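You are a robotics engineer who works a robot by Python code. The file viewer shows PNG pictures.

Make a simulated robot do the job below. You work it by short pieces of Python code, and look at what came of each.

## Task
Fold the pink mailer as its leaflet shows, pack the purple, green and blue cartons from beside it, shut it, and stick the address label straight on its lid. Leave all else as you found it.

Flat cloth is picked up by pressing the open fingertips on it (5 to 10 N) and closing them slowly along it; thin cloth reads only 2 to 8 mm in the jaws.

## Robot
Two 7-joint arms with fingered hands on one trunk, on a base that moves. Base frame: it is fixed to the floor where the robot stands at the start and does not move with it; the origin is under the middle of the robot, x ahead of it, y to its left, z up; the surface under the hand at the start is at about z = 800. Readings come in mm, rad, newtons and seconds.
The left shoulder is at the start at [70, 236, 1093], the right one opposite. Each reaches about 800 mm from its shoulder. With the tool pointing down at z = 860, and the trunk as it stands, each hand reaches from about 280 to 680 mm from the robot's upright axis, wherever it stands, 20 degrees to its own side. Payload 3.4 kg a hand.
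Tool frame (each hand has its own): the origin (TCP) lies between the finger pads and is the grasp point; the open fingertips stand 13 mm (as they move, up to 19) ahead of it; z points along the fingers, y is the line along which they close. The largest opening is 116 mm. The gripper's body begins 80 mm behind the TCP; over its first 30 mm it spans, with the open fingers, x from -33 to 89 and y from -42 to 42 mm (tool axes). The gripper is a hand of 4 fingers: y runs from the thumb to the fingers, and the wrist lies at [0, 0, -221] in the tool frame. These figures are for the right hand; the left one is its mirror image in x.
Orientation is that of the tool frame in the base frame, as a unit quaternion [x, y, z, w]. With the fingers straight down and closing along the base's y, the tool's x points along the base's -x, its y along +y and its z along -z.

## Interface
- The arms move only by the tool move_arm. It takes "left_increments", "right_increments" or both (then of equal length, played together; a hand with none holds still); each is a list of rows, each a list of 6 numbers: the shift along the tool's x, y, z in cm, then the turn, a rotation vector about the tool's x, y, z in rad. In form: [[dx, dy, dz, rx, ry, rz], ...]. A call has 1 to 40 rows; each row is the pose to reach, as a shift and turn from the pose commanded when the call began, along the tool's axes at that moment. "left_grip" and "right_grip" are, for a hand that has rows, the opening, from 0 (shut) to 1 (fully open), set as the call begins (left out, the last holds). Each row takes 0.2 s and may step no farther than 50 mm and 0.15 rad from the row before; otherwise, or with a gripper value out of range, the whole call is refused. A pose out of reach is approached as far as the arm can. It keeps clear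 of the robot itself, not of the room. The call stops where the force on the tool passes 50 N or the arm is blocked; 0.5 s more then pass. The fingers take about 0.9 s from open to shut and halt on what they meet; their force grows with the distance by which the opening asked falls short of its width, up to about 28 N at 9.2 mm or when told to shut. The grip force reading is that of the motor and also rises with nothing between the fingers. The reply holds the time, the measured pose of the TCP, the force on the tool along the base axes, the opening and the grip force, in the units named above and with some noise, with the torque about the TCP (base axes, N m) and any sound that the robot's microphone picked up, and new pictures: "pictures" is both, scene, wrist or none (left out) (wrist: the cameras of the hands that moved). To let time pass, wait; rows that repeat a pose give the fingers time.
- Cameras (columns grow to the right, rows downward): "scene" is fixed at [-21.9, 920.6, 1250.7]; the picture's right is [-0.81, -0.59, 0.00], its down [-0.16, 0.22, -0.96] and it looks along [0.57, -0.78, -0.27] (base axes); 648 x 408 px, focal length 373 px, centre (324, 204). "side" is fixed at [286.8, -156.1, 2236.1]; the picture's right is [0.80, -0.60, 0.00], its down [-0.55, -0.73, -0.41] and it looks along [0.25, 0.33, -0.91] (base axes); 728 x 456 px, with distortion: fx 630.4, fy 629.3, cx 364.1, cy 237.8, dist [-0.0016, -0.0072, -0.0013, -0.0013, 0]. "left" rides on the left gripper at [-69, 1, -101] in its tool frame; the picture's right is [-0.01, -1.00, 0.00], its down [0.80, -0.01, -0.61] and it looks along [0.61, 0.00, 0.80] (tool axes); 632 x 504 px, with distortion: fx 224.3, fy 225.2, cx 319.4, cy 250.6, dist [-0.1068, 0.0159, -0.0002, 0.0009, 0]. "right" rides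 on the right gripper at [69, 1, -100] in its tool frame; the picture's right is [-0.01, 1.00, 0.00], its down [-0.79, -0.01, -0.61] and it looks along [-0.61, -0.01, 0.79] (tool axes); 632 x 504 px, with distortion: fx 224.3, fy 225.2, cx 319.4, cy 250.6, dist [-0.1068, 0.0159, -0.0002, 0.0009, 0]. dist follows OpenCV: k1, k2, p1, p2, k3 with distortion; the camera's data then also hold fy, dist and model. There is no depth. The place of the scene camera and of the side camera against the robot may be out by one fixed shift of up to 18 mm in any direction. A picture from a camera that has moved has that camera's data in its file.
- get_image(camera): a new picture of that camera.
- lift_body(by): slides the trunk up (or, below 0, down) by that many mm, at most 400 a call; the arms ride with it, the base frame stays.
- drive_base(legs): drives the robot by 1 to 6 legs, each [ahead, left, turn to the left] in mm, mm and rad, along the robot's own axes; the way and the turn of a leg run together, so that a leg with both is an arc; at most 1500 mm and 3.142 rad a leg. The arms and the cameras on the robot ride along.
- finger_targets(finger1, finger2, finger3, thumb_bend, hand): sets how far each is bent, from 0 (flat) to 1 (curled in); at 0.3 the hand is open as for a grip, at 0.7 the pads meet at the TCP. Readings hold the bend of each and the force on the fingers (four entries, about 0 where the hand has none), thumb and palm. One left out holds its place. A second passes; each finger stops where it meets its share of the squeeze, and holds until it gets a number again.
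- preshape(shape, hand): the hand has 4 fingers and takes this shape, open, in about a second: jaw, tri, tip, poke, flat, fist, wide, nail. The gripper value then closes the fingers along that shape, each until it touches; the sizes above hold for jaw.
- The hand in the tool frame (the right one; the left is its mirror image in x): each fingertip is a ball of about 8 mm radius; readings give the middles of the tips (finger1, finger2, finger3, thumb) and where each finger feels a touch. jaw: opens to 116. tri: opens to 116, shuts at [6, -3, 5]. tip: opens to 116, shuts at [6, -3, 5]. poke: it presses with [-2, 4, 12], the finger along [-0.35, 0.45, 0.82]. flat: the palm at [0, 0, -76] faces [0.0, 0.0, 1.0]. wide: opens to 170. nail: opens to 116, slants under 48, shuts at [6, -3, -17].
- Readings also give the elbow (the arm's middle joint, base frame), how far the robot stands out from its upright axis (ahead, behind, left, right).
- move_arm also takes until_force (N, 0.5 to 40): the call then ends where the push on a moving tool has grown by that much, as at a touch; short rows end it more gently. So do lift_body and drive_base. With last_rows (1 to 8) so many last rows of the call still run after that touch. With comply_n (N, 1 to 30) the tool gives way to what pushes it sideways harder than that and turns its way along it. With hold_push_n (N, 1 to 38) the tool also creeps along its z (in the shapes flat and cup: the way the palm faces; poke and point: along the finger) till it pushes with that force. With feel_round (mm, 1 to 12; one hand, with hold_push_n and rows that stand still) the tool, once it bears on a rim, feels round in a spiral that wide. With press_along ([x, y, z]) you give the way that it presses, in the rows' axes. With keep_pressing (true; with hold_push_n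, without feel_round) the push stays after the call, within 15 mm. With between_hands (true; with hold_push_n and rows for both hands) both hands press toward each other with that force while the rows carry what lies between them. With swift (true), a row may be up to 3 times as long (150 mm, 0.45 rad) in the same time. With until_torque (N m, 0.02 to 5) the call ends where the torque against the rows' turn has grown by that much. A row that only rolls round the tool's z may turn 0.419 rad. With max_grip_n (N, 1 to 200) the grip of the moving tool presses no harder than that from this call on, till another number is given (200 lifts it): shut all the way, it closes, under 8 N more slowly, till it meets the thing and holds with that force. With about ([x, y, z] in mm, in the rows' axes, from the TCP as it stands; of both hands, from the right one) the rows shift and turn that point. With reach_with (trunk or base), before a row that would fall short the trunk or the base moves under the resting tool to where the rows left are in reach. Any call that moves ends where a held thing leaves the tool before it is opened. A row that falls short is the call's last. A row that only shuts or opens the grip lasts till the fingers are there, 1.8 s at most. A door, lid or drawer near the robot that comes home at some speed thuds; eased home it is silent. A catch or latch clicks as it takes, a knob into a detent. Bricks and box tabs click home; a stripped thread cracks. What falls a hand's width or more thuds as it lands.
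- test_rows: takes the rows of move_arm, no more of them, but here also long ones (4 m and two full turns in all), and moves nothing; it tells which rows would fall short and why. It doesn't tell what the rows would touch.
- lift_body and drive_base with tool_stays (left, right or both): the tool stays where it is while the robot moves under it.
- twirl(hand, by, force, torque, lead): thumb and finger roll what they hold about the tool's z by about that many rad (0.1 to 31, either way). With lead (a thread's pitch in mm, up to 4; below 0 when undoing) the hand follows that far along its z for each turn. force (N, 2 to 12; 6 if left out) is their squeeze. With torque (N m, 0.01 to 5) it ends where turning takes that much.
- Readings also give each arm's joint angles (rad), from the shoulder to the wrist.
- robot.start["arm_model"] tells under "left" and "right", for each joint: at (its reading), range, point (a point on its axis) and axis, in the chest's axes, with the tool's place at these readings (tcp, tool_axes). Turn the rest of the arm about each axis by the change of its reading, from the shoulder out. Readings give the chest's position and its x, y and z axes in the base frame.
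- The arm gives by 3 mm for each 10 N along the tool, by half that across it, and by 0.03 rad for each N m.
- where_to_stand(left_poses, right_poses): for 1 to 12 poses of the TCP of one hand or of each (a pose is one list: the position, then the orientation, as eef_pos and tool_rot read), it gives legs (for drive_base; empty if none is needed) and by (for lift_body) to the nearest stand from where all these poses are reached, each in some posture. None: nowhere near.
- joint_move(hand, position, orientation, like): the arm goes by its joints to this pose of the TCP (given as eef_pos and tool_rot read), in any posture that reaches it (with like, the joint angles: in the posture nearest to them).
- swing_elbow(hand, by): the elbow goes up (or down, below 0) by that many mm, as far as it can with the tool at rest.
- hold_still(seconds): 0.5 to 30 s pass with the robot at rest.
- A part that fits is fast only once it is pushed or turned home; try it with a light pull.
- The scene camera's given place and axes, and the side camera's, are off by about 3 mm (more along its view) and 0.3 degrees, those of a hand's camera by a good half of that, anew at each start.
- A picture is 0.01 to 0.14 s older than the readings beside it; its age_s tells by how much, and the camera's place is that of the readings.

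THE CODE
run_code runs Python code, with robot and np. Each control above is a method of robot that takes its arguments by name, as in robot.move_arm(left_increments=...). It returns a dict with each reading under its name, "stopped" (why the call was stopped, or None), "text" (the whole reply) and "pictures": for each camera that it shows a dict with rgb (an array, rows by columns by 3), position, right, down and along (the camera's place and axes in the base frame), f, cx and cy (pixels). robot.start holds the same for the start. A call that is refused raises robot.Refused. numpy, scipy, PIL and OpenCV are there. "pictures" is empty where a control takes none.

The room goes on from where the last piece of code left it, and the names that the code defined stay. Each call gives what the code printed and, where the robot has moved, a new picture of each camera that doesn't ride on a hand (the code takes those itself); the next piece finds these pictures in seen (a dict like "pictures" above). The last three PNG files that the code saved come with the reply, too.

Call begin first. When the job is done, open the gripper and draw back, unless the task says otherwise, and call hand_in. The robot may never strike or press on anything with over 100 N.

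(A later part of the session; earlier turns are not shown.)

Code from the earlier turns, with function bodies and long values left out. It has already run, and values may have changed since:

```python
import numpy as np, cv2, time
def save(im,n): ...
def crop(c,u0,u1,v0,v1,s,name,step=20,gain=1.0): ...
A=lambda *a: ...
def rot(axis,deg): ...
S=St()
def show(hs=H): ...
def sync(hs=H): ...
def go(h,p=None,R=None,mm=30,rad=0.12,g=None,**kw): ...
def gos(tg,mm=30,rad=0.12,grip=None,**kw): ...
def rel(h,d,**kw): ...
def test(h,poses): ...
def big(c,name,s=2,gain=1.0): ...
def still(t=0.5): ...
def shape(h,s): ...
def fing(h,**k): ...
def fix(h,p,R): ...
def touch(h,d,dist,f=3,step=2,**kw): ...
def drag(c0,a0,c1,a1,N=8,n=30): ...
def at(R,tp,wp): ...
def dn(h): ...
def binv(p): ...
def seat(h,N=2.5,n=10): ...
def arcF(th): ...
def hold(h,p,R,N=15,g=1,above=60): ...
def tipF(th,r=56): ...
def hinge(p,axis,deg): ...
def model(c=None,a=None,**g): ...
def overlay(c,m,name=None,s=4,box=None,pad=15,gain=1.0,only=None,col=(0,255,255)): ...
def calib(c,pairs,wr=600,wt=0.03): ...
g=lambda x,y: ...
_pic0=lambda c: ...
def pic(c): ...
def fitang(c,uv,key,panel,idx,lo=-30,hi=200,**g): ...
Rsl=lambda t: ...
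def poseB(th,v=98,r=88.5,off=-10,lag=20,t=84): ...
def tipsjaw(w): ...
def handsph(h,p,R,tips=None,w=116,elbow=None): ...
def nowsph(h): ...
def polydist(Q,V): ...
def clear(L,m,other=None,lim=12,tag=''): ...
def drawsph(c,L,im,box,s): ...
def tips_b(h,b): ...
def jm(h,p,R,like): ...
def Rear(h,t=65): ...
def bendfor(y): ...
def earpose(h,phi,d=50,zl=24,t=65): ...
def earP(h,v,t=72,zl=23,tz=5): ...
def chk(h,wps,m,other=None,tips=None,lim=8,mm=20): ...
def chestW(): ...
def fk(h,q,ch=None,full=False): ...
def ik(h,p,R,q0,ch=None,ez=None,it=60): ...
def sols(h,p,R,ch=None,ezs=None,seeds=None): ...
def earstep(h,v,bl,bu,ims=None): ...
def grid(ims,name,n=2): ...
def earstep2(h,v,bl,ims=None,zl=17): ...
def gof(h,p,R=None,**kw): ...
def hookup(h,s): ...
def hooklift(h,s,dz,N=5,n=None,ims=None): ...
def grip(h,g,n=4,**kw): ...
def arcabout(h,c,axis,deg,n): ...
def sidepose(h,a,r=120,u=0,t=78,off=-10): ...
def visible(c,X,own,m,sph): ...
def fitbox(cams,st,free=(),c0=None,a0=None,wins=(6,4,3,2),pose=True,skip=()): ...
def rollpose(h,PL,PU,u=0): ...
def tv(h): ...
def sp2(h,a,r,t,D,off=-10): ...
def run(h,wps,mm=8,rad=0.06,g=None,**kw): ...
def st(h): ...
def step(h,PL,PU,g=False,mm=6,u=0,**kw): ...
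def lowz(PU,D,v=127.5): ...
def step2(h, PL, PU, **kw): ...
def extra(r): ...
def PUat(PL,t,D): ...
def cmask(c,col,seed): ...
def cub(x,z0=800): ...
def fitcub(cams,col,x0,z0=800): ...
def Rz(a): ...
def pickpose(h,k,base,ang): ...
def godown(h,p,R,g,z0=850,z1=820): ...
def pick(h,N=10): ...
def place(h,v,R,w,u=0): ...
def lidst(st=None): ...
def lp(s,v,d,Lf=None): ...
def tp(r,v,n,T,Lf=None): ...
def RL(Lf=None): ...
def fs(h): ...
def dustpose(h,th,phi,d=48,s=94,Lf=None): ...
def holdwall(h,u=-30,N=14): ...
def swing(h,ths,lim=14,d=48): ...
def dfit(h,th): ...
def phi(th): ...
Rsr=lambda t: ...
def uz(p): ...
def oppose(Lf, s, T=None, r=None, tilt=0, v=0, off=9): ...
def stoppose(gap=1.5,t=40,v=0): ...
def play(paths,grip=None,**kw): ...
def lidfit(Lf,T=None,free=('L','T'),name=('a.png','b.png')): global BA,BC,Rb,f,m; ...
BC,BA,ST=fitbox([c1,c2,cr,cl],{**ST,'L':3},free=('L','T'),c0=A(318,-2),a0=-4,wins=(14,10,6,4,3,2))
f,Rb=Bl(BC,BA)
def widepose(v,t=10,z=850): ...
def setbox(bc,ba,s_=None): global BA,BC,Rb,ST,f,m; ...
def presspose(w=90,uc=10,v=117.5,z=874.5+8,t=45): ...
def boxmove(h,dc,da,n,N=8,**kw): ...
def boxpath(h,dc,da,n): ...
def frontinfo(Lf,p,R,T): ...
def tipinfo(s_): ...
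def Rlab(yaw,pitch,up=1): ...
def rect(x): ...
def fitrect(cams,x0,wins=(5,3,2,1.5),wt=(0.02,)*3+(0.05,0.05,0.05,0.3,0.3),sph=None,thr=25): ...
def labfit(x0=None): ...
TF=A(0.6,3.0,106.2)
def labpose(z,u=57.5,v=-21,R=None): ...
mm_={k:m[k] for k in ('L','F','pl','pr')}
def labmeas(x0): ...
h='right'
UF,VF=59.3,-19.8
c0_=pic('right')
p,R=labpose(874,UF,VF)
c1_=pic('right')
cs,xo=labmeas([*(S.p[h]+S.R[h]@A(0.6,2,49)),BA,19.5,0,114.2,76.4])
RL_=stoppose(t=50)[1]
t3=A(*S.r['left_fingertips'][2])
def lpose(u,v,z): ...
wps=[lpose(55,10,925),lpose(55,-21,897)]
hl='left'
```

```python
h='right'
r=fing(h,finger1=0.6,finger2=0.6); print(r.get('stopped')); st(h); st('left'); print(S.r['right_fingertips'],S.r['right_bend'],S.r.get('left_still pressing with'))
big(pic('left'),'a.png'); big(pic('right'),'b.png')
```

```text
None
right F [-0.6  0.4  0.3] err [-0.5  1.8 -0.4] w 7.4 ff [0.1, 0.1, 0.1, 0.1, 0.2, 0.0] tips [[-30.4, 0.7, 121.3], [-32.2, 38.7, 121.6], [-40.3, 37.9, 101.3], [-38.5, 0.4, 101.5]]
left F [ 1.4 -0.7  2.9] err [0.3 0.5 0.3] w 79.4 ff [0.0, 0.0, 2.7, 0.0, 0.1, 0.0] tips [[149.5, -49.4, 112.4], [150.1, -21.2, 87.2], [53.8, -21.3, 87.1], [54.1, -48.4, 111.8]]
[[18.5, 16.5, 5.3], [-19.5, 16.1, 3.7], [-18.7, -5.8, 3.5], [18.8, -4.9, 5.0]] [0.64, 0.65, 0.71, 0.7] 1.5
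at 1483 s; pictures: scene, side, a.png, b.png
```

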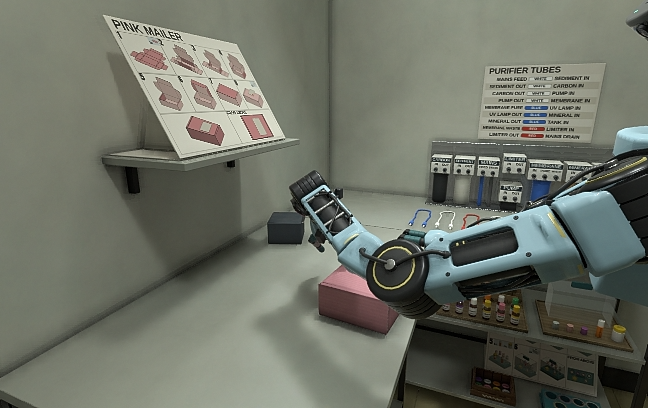

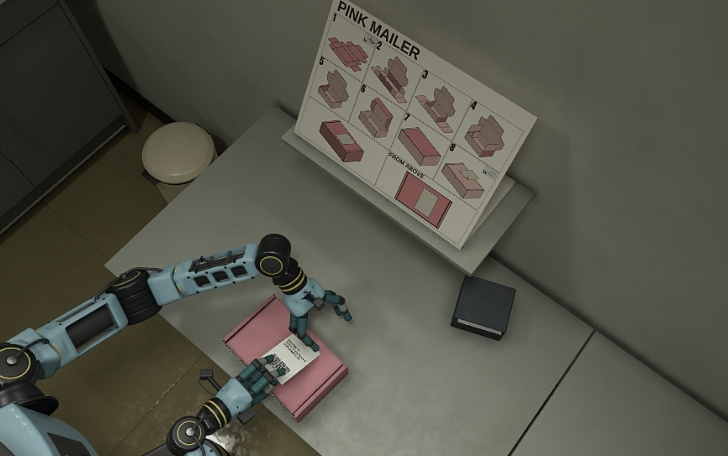

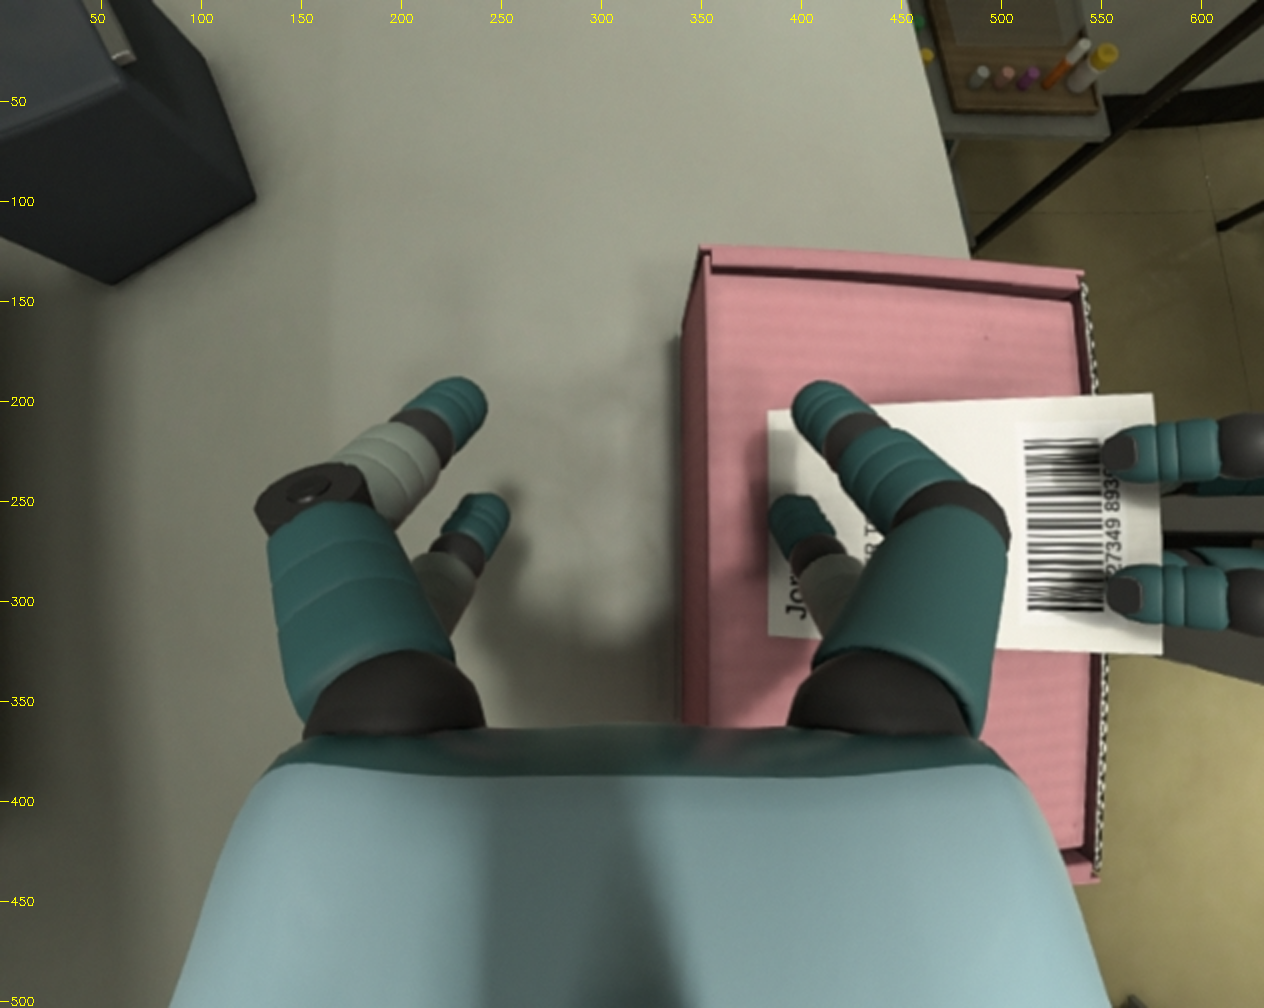

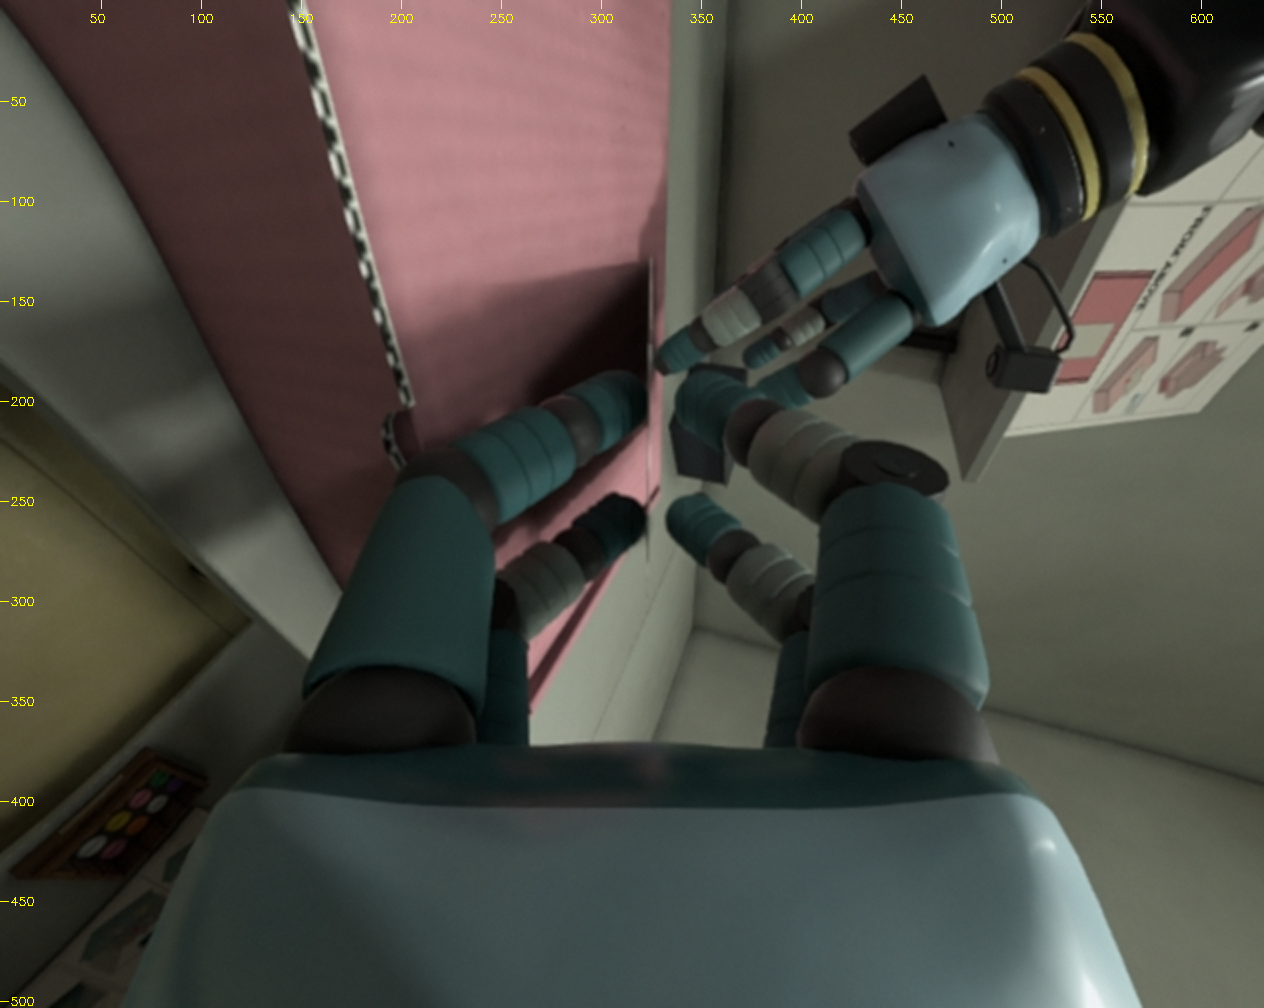

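```python
h='right'
r=fing(h,finger1=0.5,finger2=0.5)
TL=A(0,-5.5,4.3); v0_=binv(S.cp[h]+S.cR[h]@TL); print(v0_.round(1), binv(S.p[h]+S.R[h]@TL).round(1))
def rpose(u,z,pitch): 
    R=Rlab(BA+0.35,pitch,1); return at(R,TL,f(u,v0_[1],z)),R
wps=[rpose(-42,897,28),rpose(-44,891.5,34),rpose(-46,886.5,40)]
chk(h,wps+[rpose(-68,886.5,40),rpose(-90,895,40)],mm_,other=nowsph('left'),tips=S.r['right_fingertips'],lim=12,mm=4); test(h,wps+[rpose(-68,886.5,40),rpose(-90,895,40),rpose(-110,930,40)])
r=gos({h:wps},mm=1,rad=0.02,until_force=2.5); st(h); st('left'); print(binv(S.p[h]+S.R[h]@TL).round(1))
big(pic('left'),'a.png'); big(pic('right'),'b.png')
```

```text
[-38.9 -21.  902.6] [-39.3 -19.1 902.3]
chk n=18: mid2/L:1@5 mid3/L:1@5 tip3/L:2@11 tip2/L:2@11 mid2/F:3@5 mid3/F:3@5 tip2/F:6@12 tip3/F:6@12 prox2/F:8@0 prox3/F:8@0
every row is in reach
right fingertips at the last pose, as now bent (base frame): [[260.0, 205.0, 958.0], [265.0, 167.0, 960.0], [239.0, 164.0, 930.0], [235.0, 201.0, 930.0]]
right F [-0.1 -0.2  0.6] err [ 0.   1.9 -0.5] w 26.7 ff [0.0, 0.0, 0.2, 0.0, 0.1, 0.0] tips [[-17.4, 0.3, 116.9], [-18.1, 38.3, 117.2], [-46.9, 37.8, 85.3], [-45.1, 0.3, 85.0]]
left F [1.1 0.9 3.3] err [ 0.1  0.2 -1.6] w 79.2 ff [0.0, 0.0, 2.7, 0.1, 0.0, 0.1] tips [[149.3, -49.8, 110.5], [150.0, -21.6, 85.3], [54.3, -20.8, 85.7], [53.9, -48.6, 109.8]]
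[-46.  -19.1 886. ]
at 1489 s; pictures: scene, side, a.png, b.png
```

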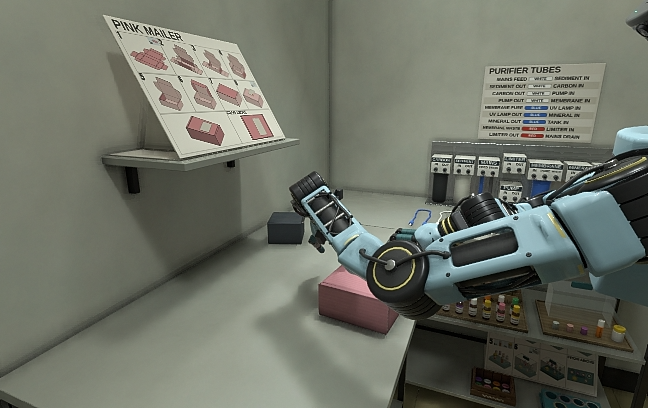

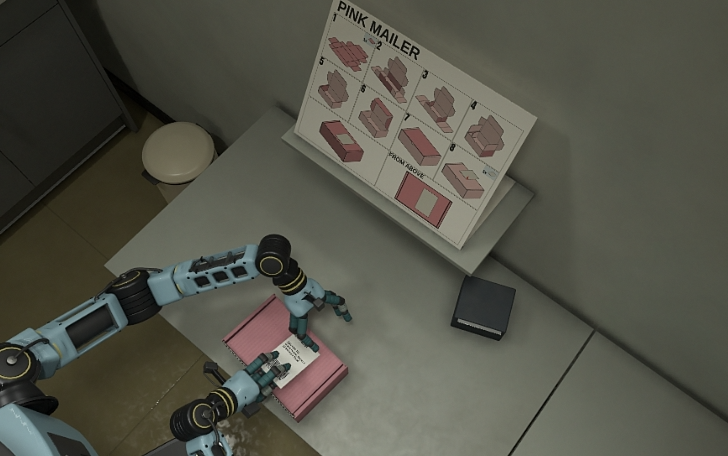

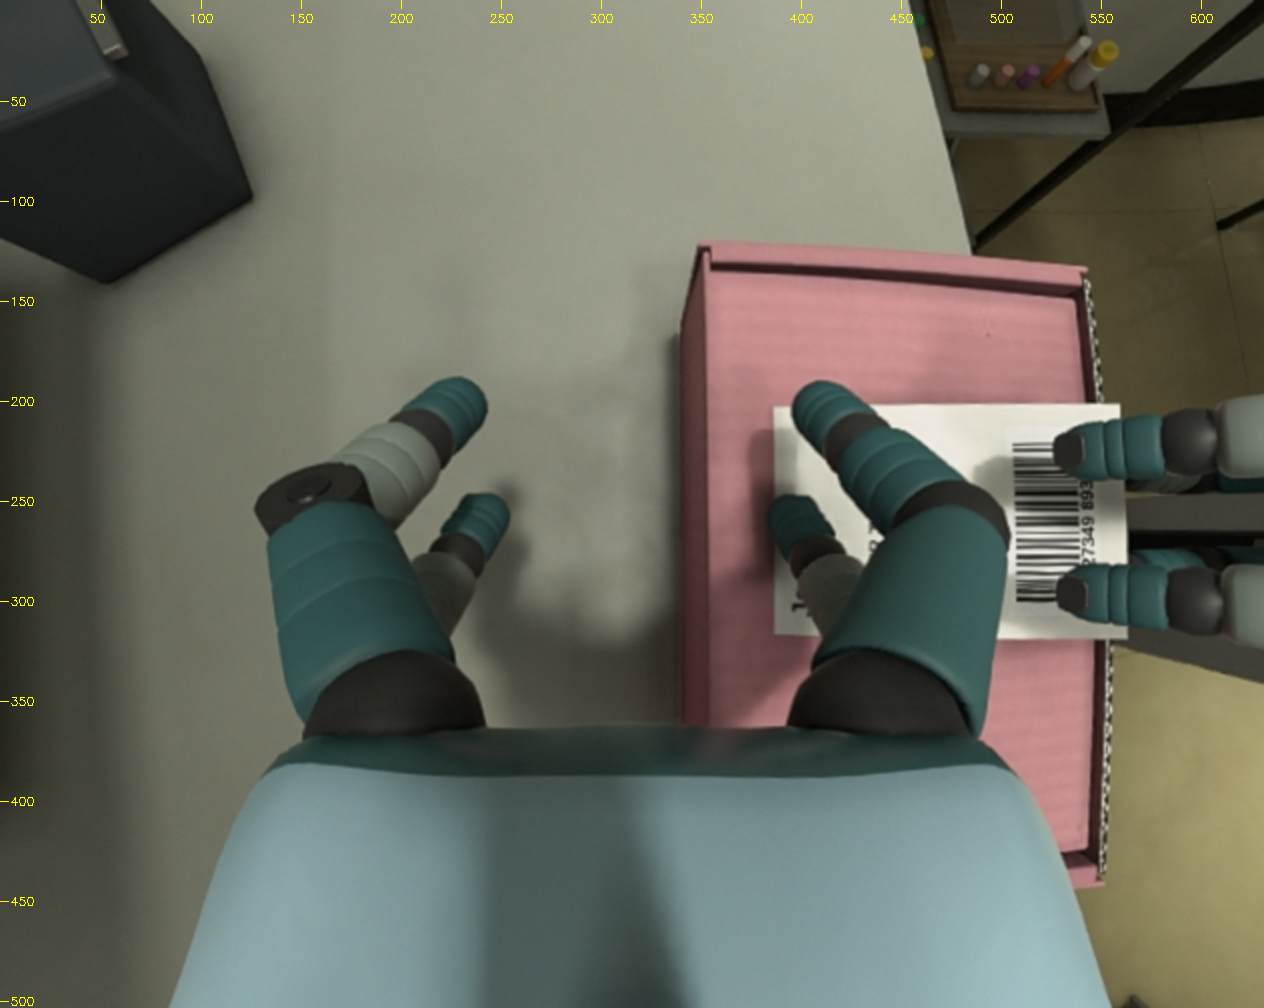

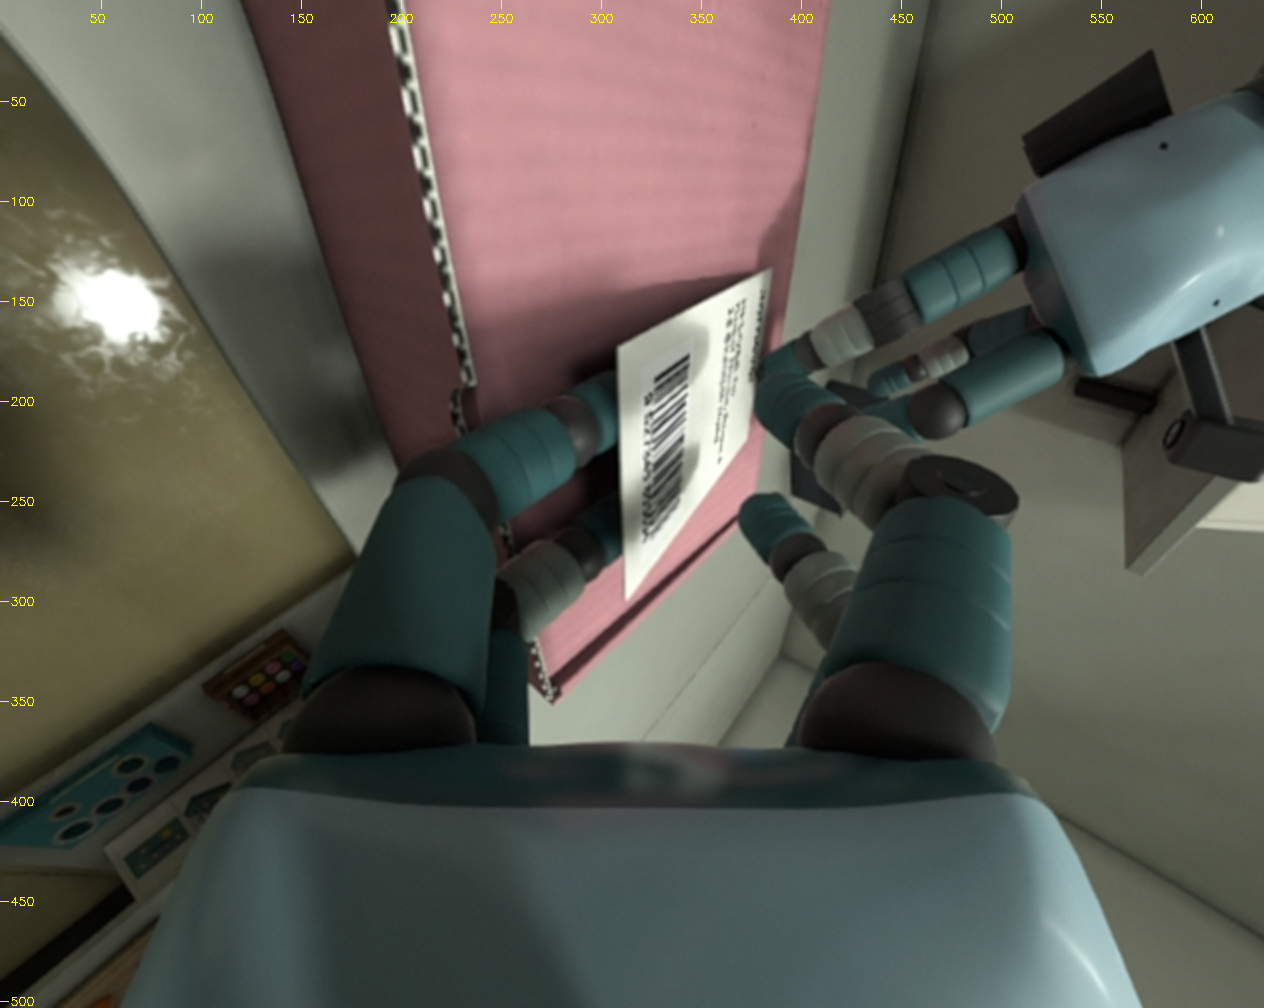

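```python
h='right'
r=gos({h:[rpose(-57,886.3,40)]},mm=1,until_force=2.5); st(h); st('left'); cA=pic('left')
r=gos({h:[rpose(-72,886.5,40)]},mm=1,until_force=2.5); st(h); st('left'); still(0.5)
cB=pic('left'); save(np.hstack([crop(c_,330,600,110,450,2,None) for c_ in (cA,cB)]),'a.png'); big(pic('right'),'b.png'); print(r['text'][-300:])
```

```text
right F [-0.4 -0.4 -0.2] err [-0.8  2.2 -1. ] w 26.7 ff [0.0, 0.0, 0.0, 0.1, 0.0, 0.0] tips [[-29.3, -0.1, 116.2], [-29.9, 37.9, 116.5], [-58.6, 37.5, 84.7], [-56.9, 0.0, 84.3]]
left F [ 0.5 -0.3  0.4] err [-0.  -0.9 -3.1] w 78.9 ff [0.0, 0.1, 1.1, 0.0, 0.0, 0.0] tips [[149.2, -50.9, 109.0], [149.9, -22.7, 83.8], [54.4, -21.7, 84.7], [53.8, -49.7, 108.3]]
right F [-0.1 -0.2 -0.8] err [-1.3  3.4  1.9] w 26.7 ff [0.0, 0.0, 0.0, 0.0, 0.0, 0.0] tips [[-44.8, -1.4, 119.3], [-45.4, 36.6, 119.6], [-74.2, 36.3, 87.8], [-72.4, -1.2, 87.4]]
left F [ 1.1 -0.2  1.8] err [ 0.3  0.5 -4.1] w 79.3 ff [0.0, 0.0, 2.4, 0.1, 0.1, 0.0] tips [[149.4, -49.5, 108.0], [150.2, -21.3, 82.8], [54.5, -19.9, 83.6], [54.0, -48.3, 107.3]]
bout the tool's z of: [2.269, -5.061]
trunk travel left (down, up): [-645.0, 295.0]
robot x, y, heading: [-177.9, 175.2, -0.128]
stands out: [685.0, 263.0, 401.0, 332.0]
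chest position: [-175.5, 176.3, 1137.5]
chest axes: [[0.9914, -0.1306, -0.0026], [0.1306, 0.9914, -0.0007], [0.0027, 0.0003, 1.0]]
at 1497 s; pictures: scene, side, a.png, b.png
```

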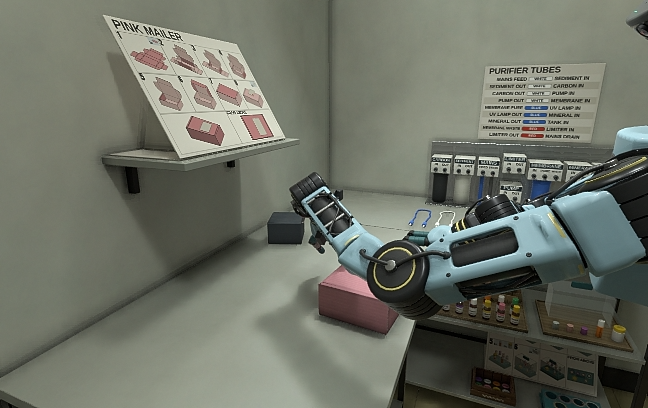

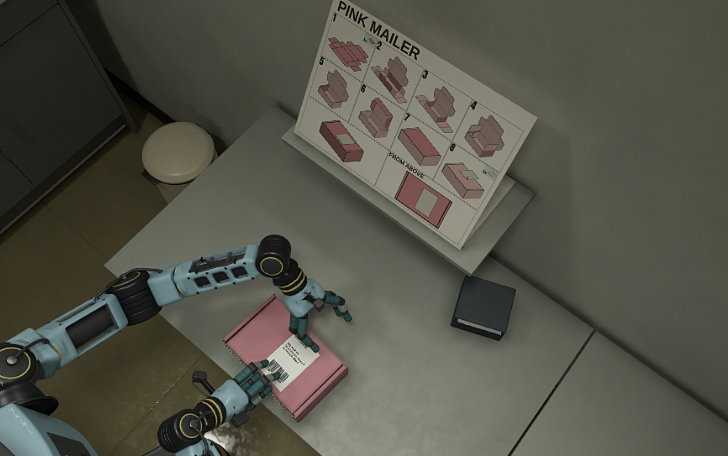

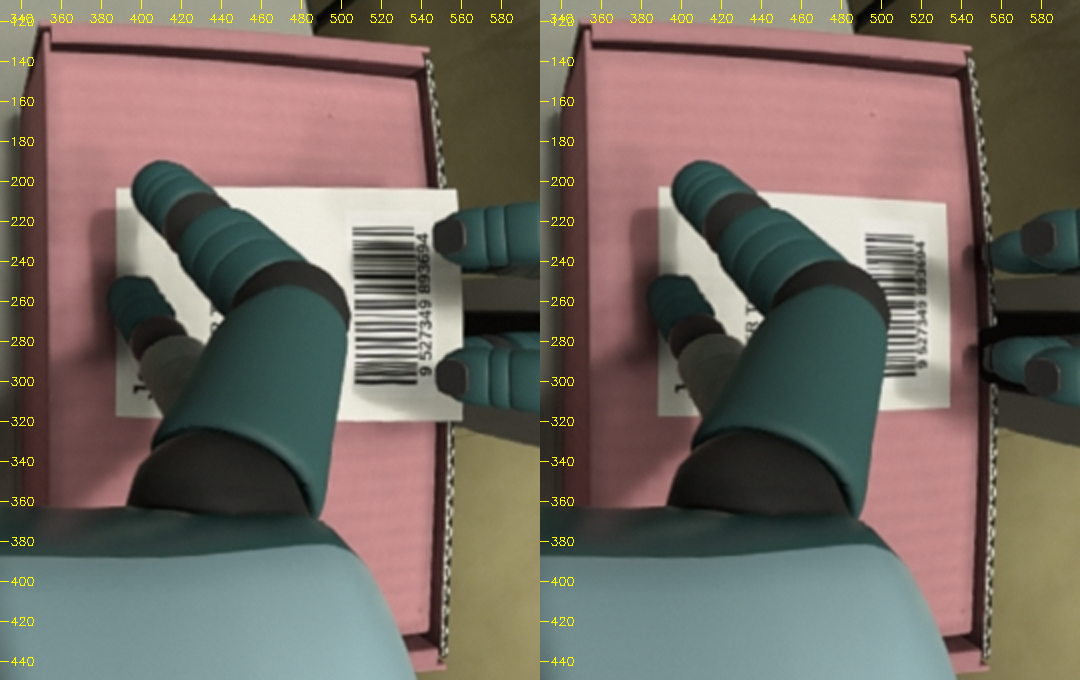

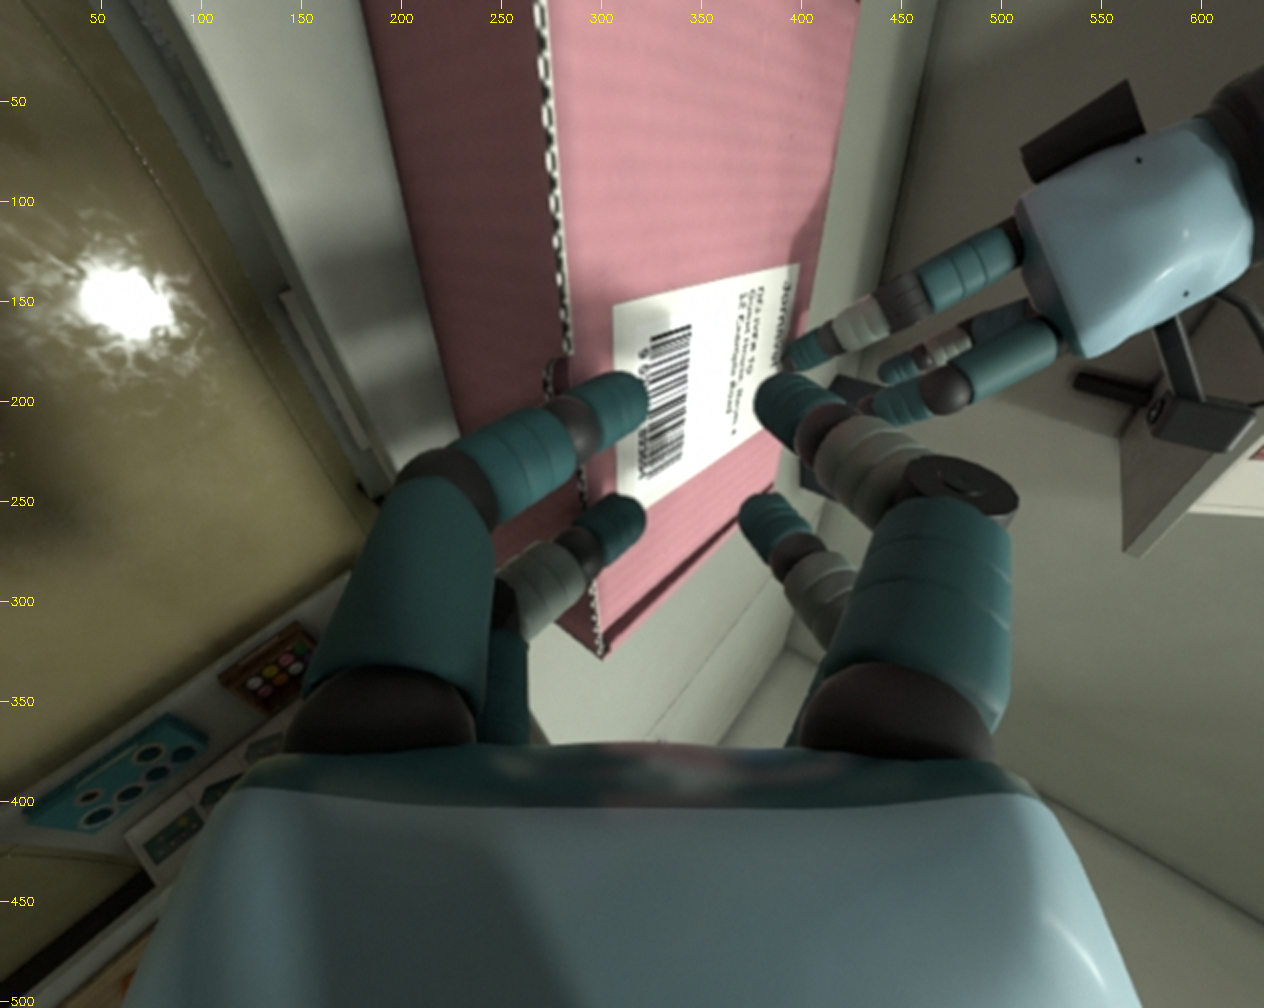

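```python
h='right'
run(h,[rpose(-90,897,40),rpose(-115,960,40)],mm=8)
hl='left'; sync(hl); run(hl,[(S.cp[hl]+A(0,0,10),S.cR[hl])],mm=2.5); run(hl,[(f(10,45,950),RL_)],mm=12); still(0.6)
cs,xo=labmeas([*f(-2,-20,874),BA,-1,0,114.2,76.4]); overlay(cs[3],{'lab':rect(xo[1])},'a.png',2,box=(0,632,0,504)); crop(cs[1],200,380,270,440,6,'b.png')
```

```text
fit [389.4  -14.27  -6.14] {} n [353] med 0.6
rect [382.6 -32.1 873.9  -6.5  -1.5  -0.6 114.1  76.3] n [56] med 0.03
  cam 1 far [ 52.2 -18.9 875.4] near [-61.9 -18.1 872.4] yaw -0.4
fit [385.59 -12.49  -5.96] {} n [229] med 0.47
rect [380.7 -34.  873.5  -6.6  -1.5   0.3 114.2  76.3] n [51] med 0.05
  cam 3 far [ 54.5 -22.6 875. ] near [-59.6 -21.2 872. ] yaw -0.67
at 1504 s; pictures: scene, side, a.png, b.png
```

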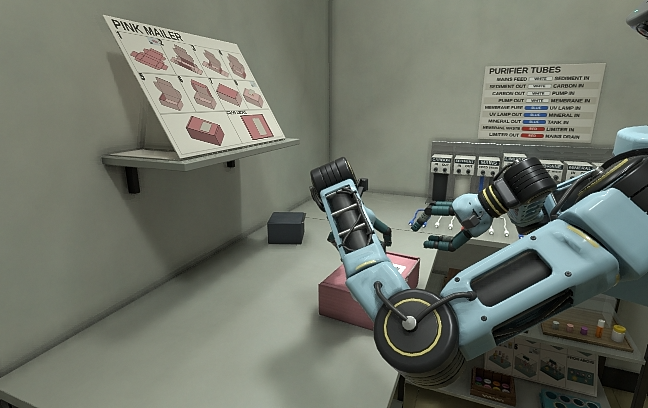

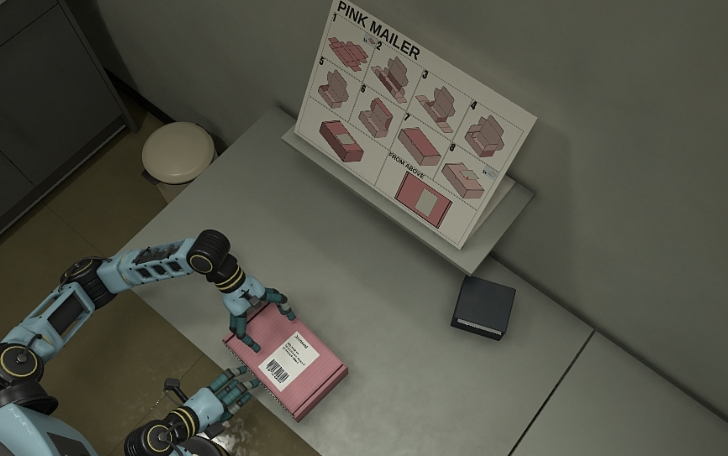

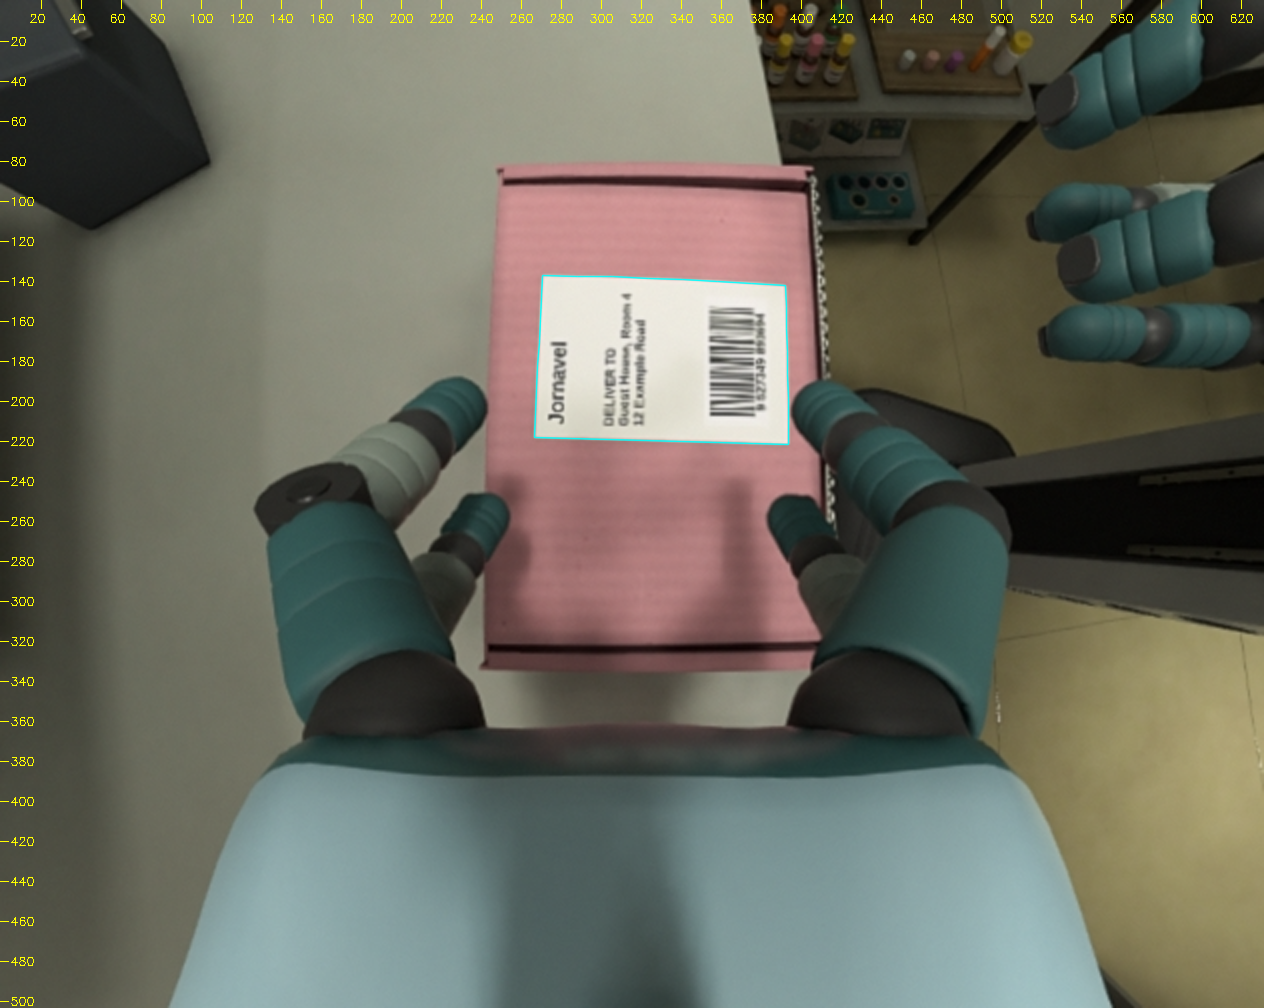

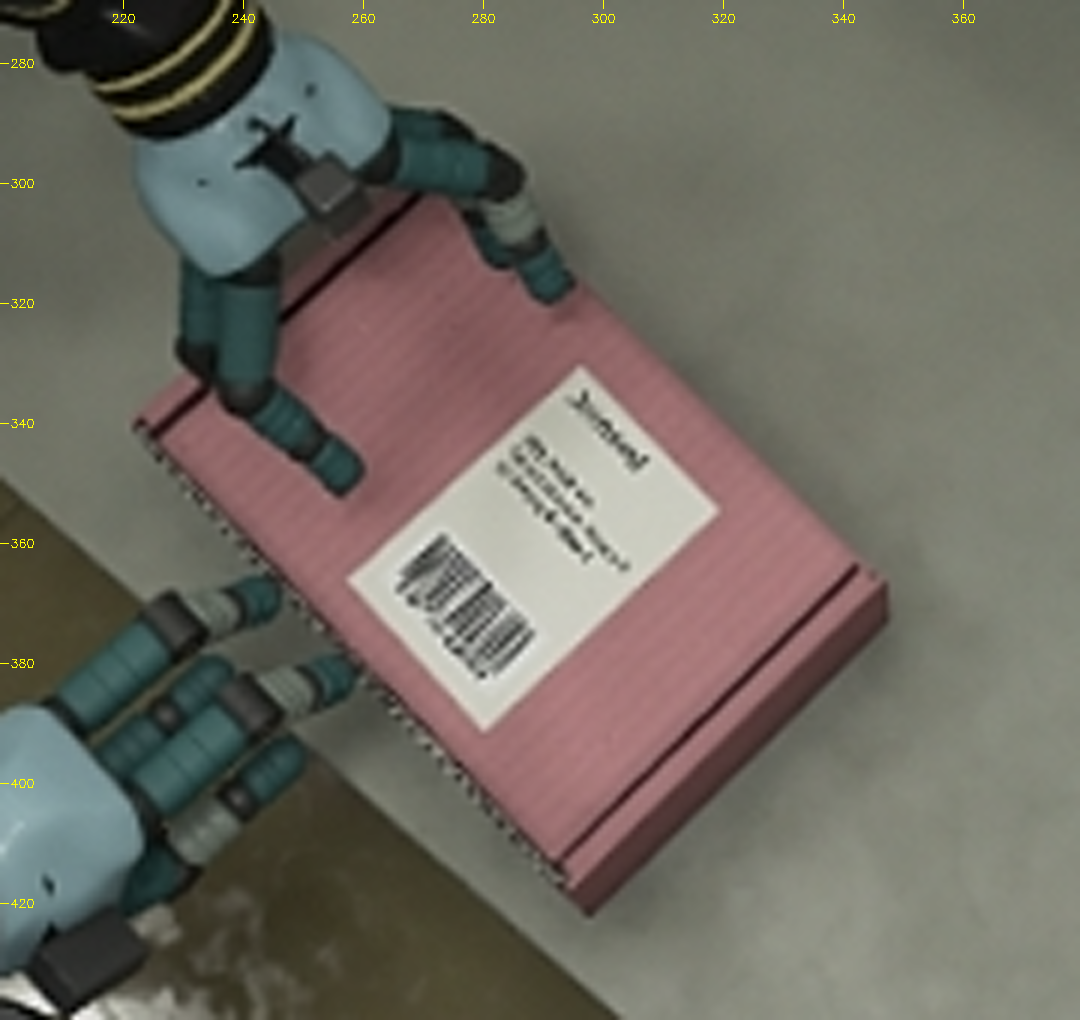

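```python
h='right'; shape(h,'jaw'); grip(h,1,2,max_grip_n=200)
wps=[(A(300,-300,1020),Rlab(-10,40,1))]; test(h,wps); run(h,wps,mm=25,rad=0.1)
hl='left'; LC=(A(*xo[0][:3])+A(*xo[1][:3]))/2; LC=A(381.0,-33.6,873.6); lu,lv,_=binv(LC); print(lu,lv)
RV=Rb@rot([0,1,0],-1.5)@Rb.T@stoppose(t=90)[1]; print(RV.round(3))
def ppose(dv=0,dz=0,du=0): return at(RV,(0,0,13.7),f(lu+du,lv+dv,873.6+dz)),RV
test(hl,[ppose(0,40),ppose()])
gos({hl:[ppose(0,45)]},mm=15,rad=0.08,grip={hl:24/116})
def presslab(dv,w,N=12,du=0):
    gos({hl:[ppose(dv,9,du)]*2},mm=8,grip={hl:w/116}); fix(hl,*ppose(dv,9,du))
    touch(hl,A(0,0,-1),13,f=2,step=1.5); z0=S.p[hl][2]
    r=play({hl:[(S.cp[hl],S.cR[hl])]*9},hold_push_n=N,press_along=dn(hl))
    print('dv',dv,'w',w,'z %.1f -> %.1f'%(z0,S.p[hl][2]),S.F[hl].round(1),S.r['left_finger forces'],[l for l in r['text'].split('\n') if 'sound' in l.lower()])
    sync(hl); run(hl,[(S.cp[hl]+A(0,0,10),S.cR[hl])],mm=4)
presslab(0,24)
big(pic('left'),'a.png')
```

```text
every row is in reach
right fingertips at the last pose, as now bent (base frame): [[371.0, -58.0, 1069.0], [374.0, -96.0, 1068.0], [289.0, -101.0, 967.0], [287.0, -63.0, 968.0]]
-1.4458184157067315 -19.97577997910737
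[[ 0.1   0.99  0.03]
 [ 0.99 -0.1  -0.  ]
 [-0.    0.03 -1.  ]]
every row is in reach
left fingertips at the last pose, as now bent (base frame): [[394.0, 183.0, 883.0], [390.0, 221.0, 883.0], [295.0, 208.0, 880.0], [299.0, 172.0, 881.0]]
  STOPPED: stopped in row 9 (left hand): the force on the tool changed by as much as was asked; the commanded pose now lies on the row's line, as far along as the tool got
dv 0 w 24 z 889.1 -> 888.7 [-0.2  1.1 11.2] [2.5, 3.3, 2.9, 0.0, 2.3, 0.0] []
at 1520 s; pictures: scene, side, a.png
```

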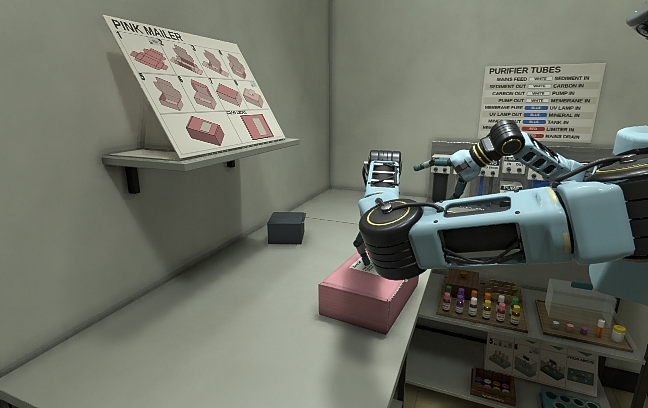

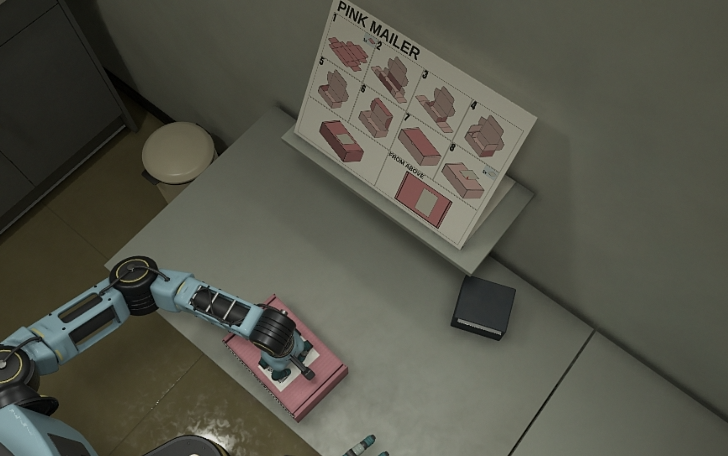

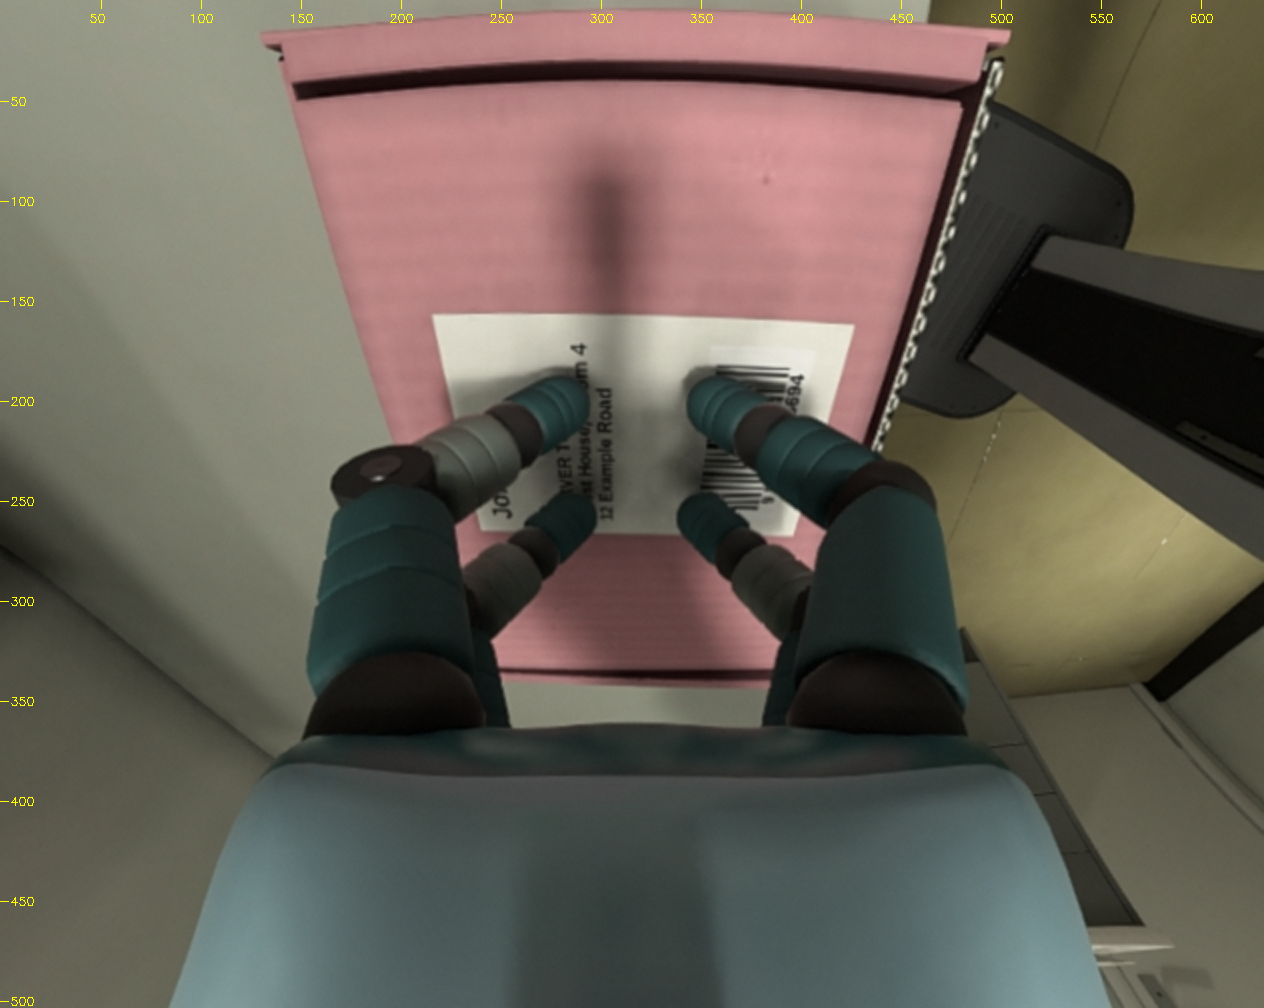

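```python
for dv,w in ((11,8),(11,46),(11,80),(-11,80),(-11,46),(-11,8)):
    presslab(dv,w,N=16)
big(pic('left'),'a.png')
```

```text
STOPPED: stopped in row 8 (left hand): the force on the tool changed by as much as was asked; the commanded pose now lies on the row's line, as far along as the tool got
dv 11 w 8 z 887.5 -> 887.3 [ 0.5 -0.5 15.4] [2.1, 6.5, 4.5, 0.0, 2.3, 0.0] []
  STOPPED: stopped in row 8 (left hand): the force on the tool changed by as much as was asked; the commanded pose now lies on the row's line, as far along as the tool got
dv 11 w 46 z 887.3 -> 887.8 [-1.4  0.7 17.8] [5.2, 7.5, 2.8, 0.1, 1.9, 0.0] []
  OFF left [ 2.4  1.7 -8.3]
  STOPPED: stopped in row 8 (left hand): the force on the tool changed by as much as was asked; the commanded pose now lies on the row's line, as far along as the tool got
dv 11 w 80 z 888.1 -> 886.6 [-0.3  2.4 15.8] [6.9, 2.9, 1.2, 0.1, 4.5, 0.1] []
  OFF left [-0.6  1.3 -8.2]
  STOPPED: stopped in row 9 (left hand): the force on the tool changed by as much as was asked; the commanded pose now lies on the row's line, as far along as the tool got
dv -11 w 80 z 889.1 -> 886.3 [-0.1  1.5 15.2] [3.2, 6.4, 4.0, 0.0, 1.5, 0.1] []
  STOPPED: stopped in row 8 (left hand): the force on the tool changed by as much as was asked; the commanded pose now lies on the row's line, as far along as the tool got
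dv -11 w 46 z 887.8 -> 887.5 [-0.3  2.  15.4] [5.7, 3.0, 1.2, 0.0, 5.7, 0.0] []
  STOPPED: stopped in row 9 (left hand): the force on the tool changed by as much as was asked; the commanded pose now lies on the row's line, as far along as the tool got
dv -11 w 8 z 887.9 -> 887.7 [ 1.3  1.  16.3] [2.4, 5.6, 4.8, 0.0, 3.0, 0.1] []
  OFF left [-1.6  1.1 -8. ]
at 1563 s; pictures: scene, side, a.png
```

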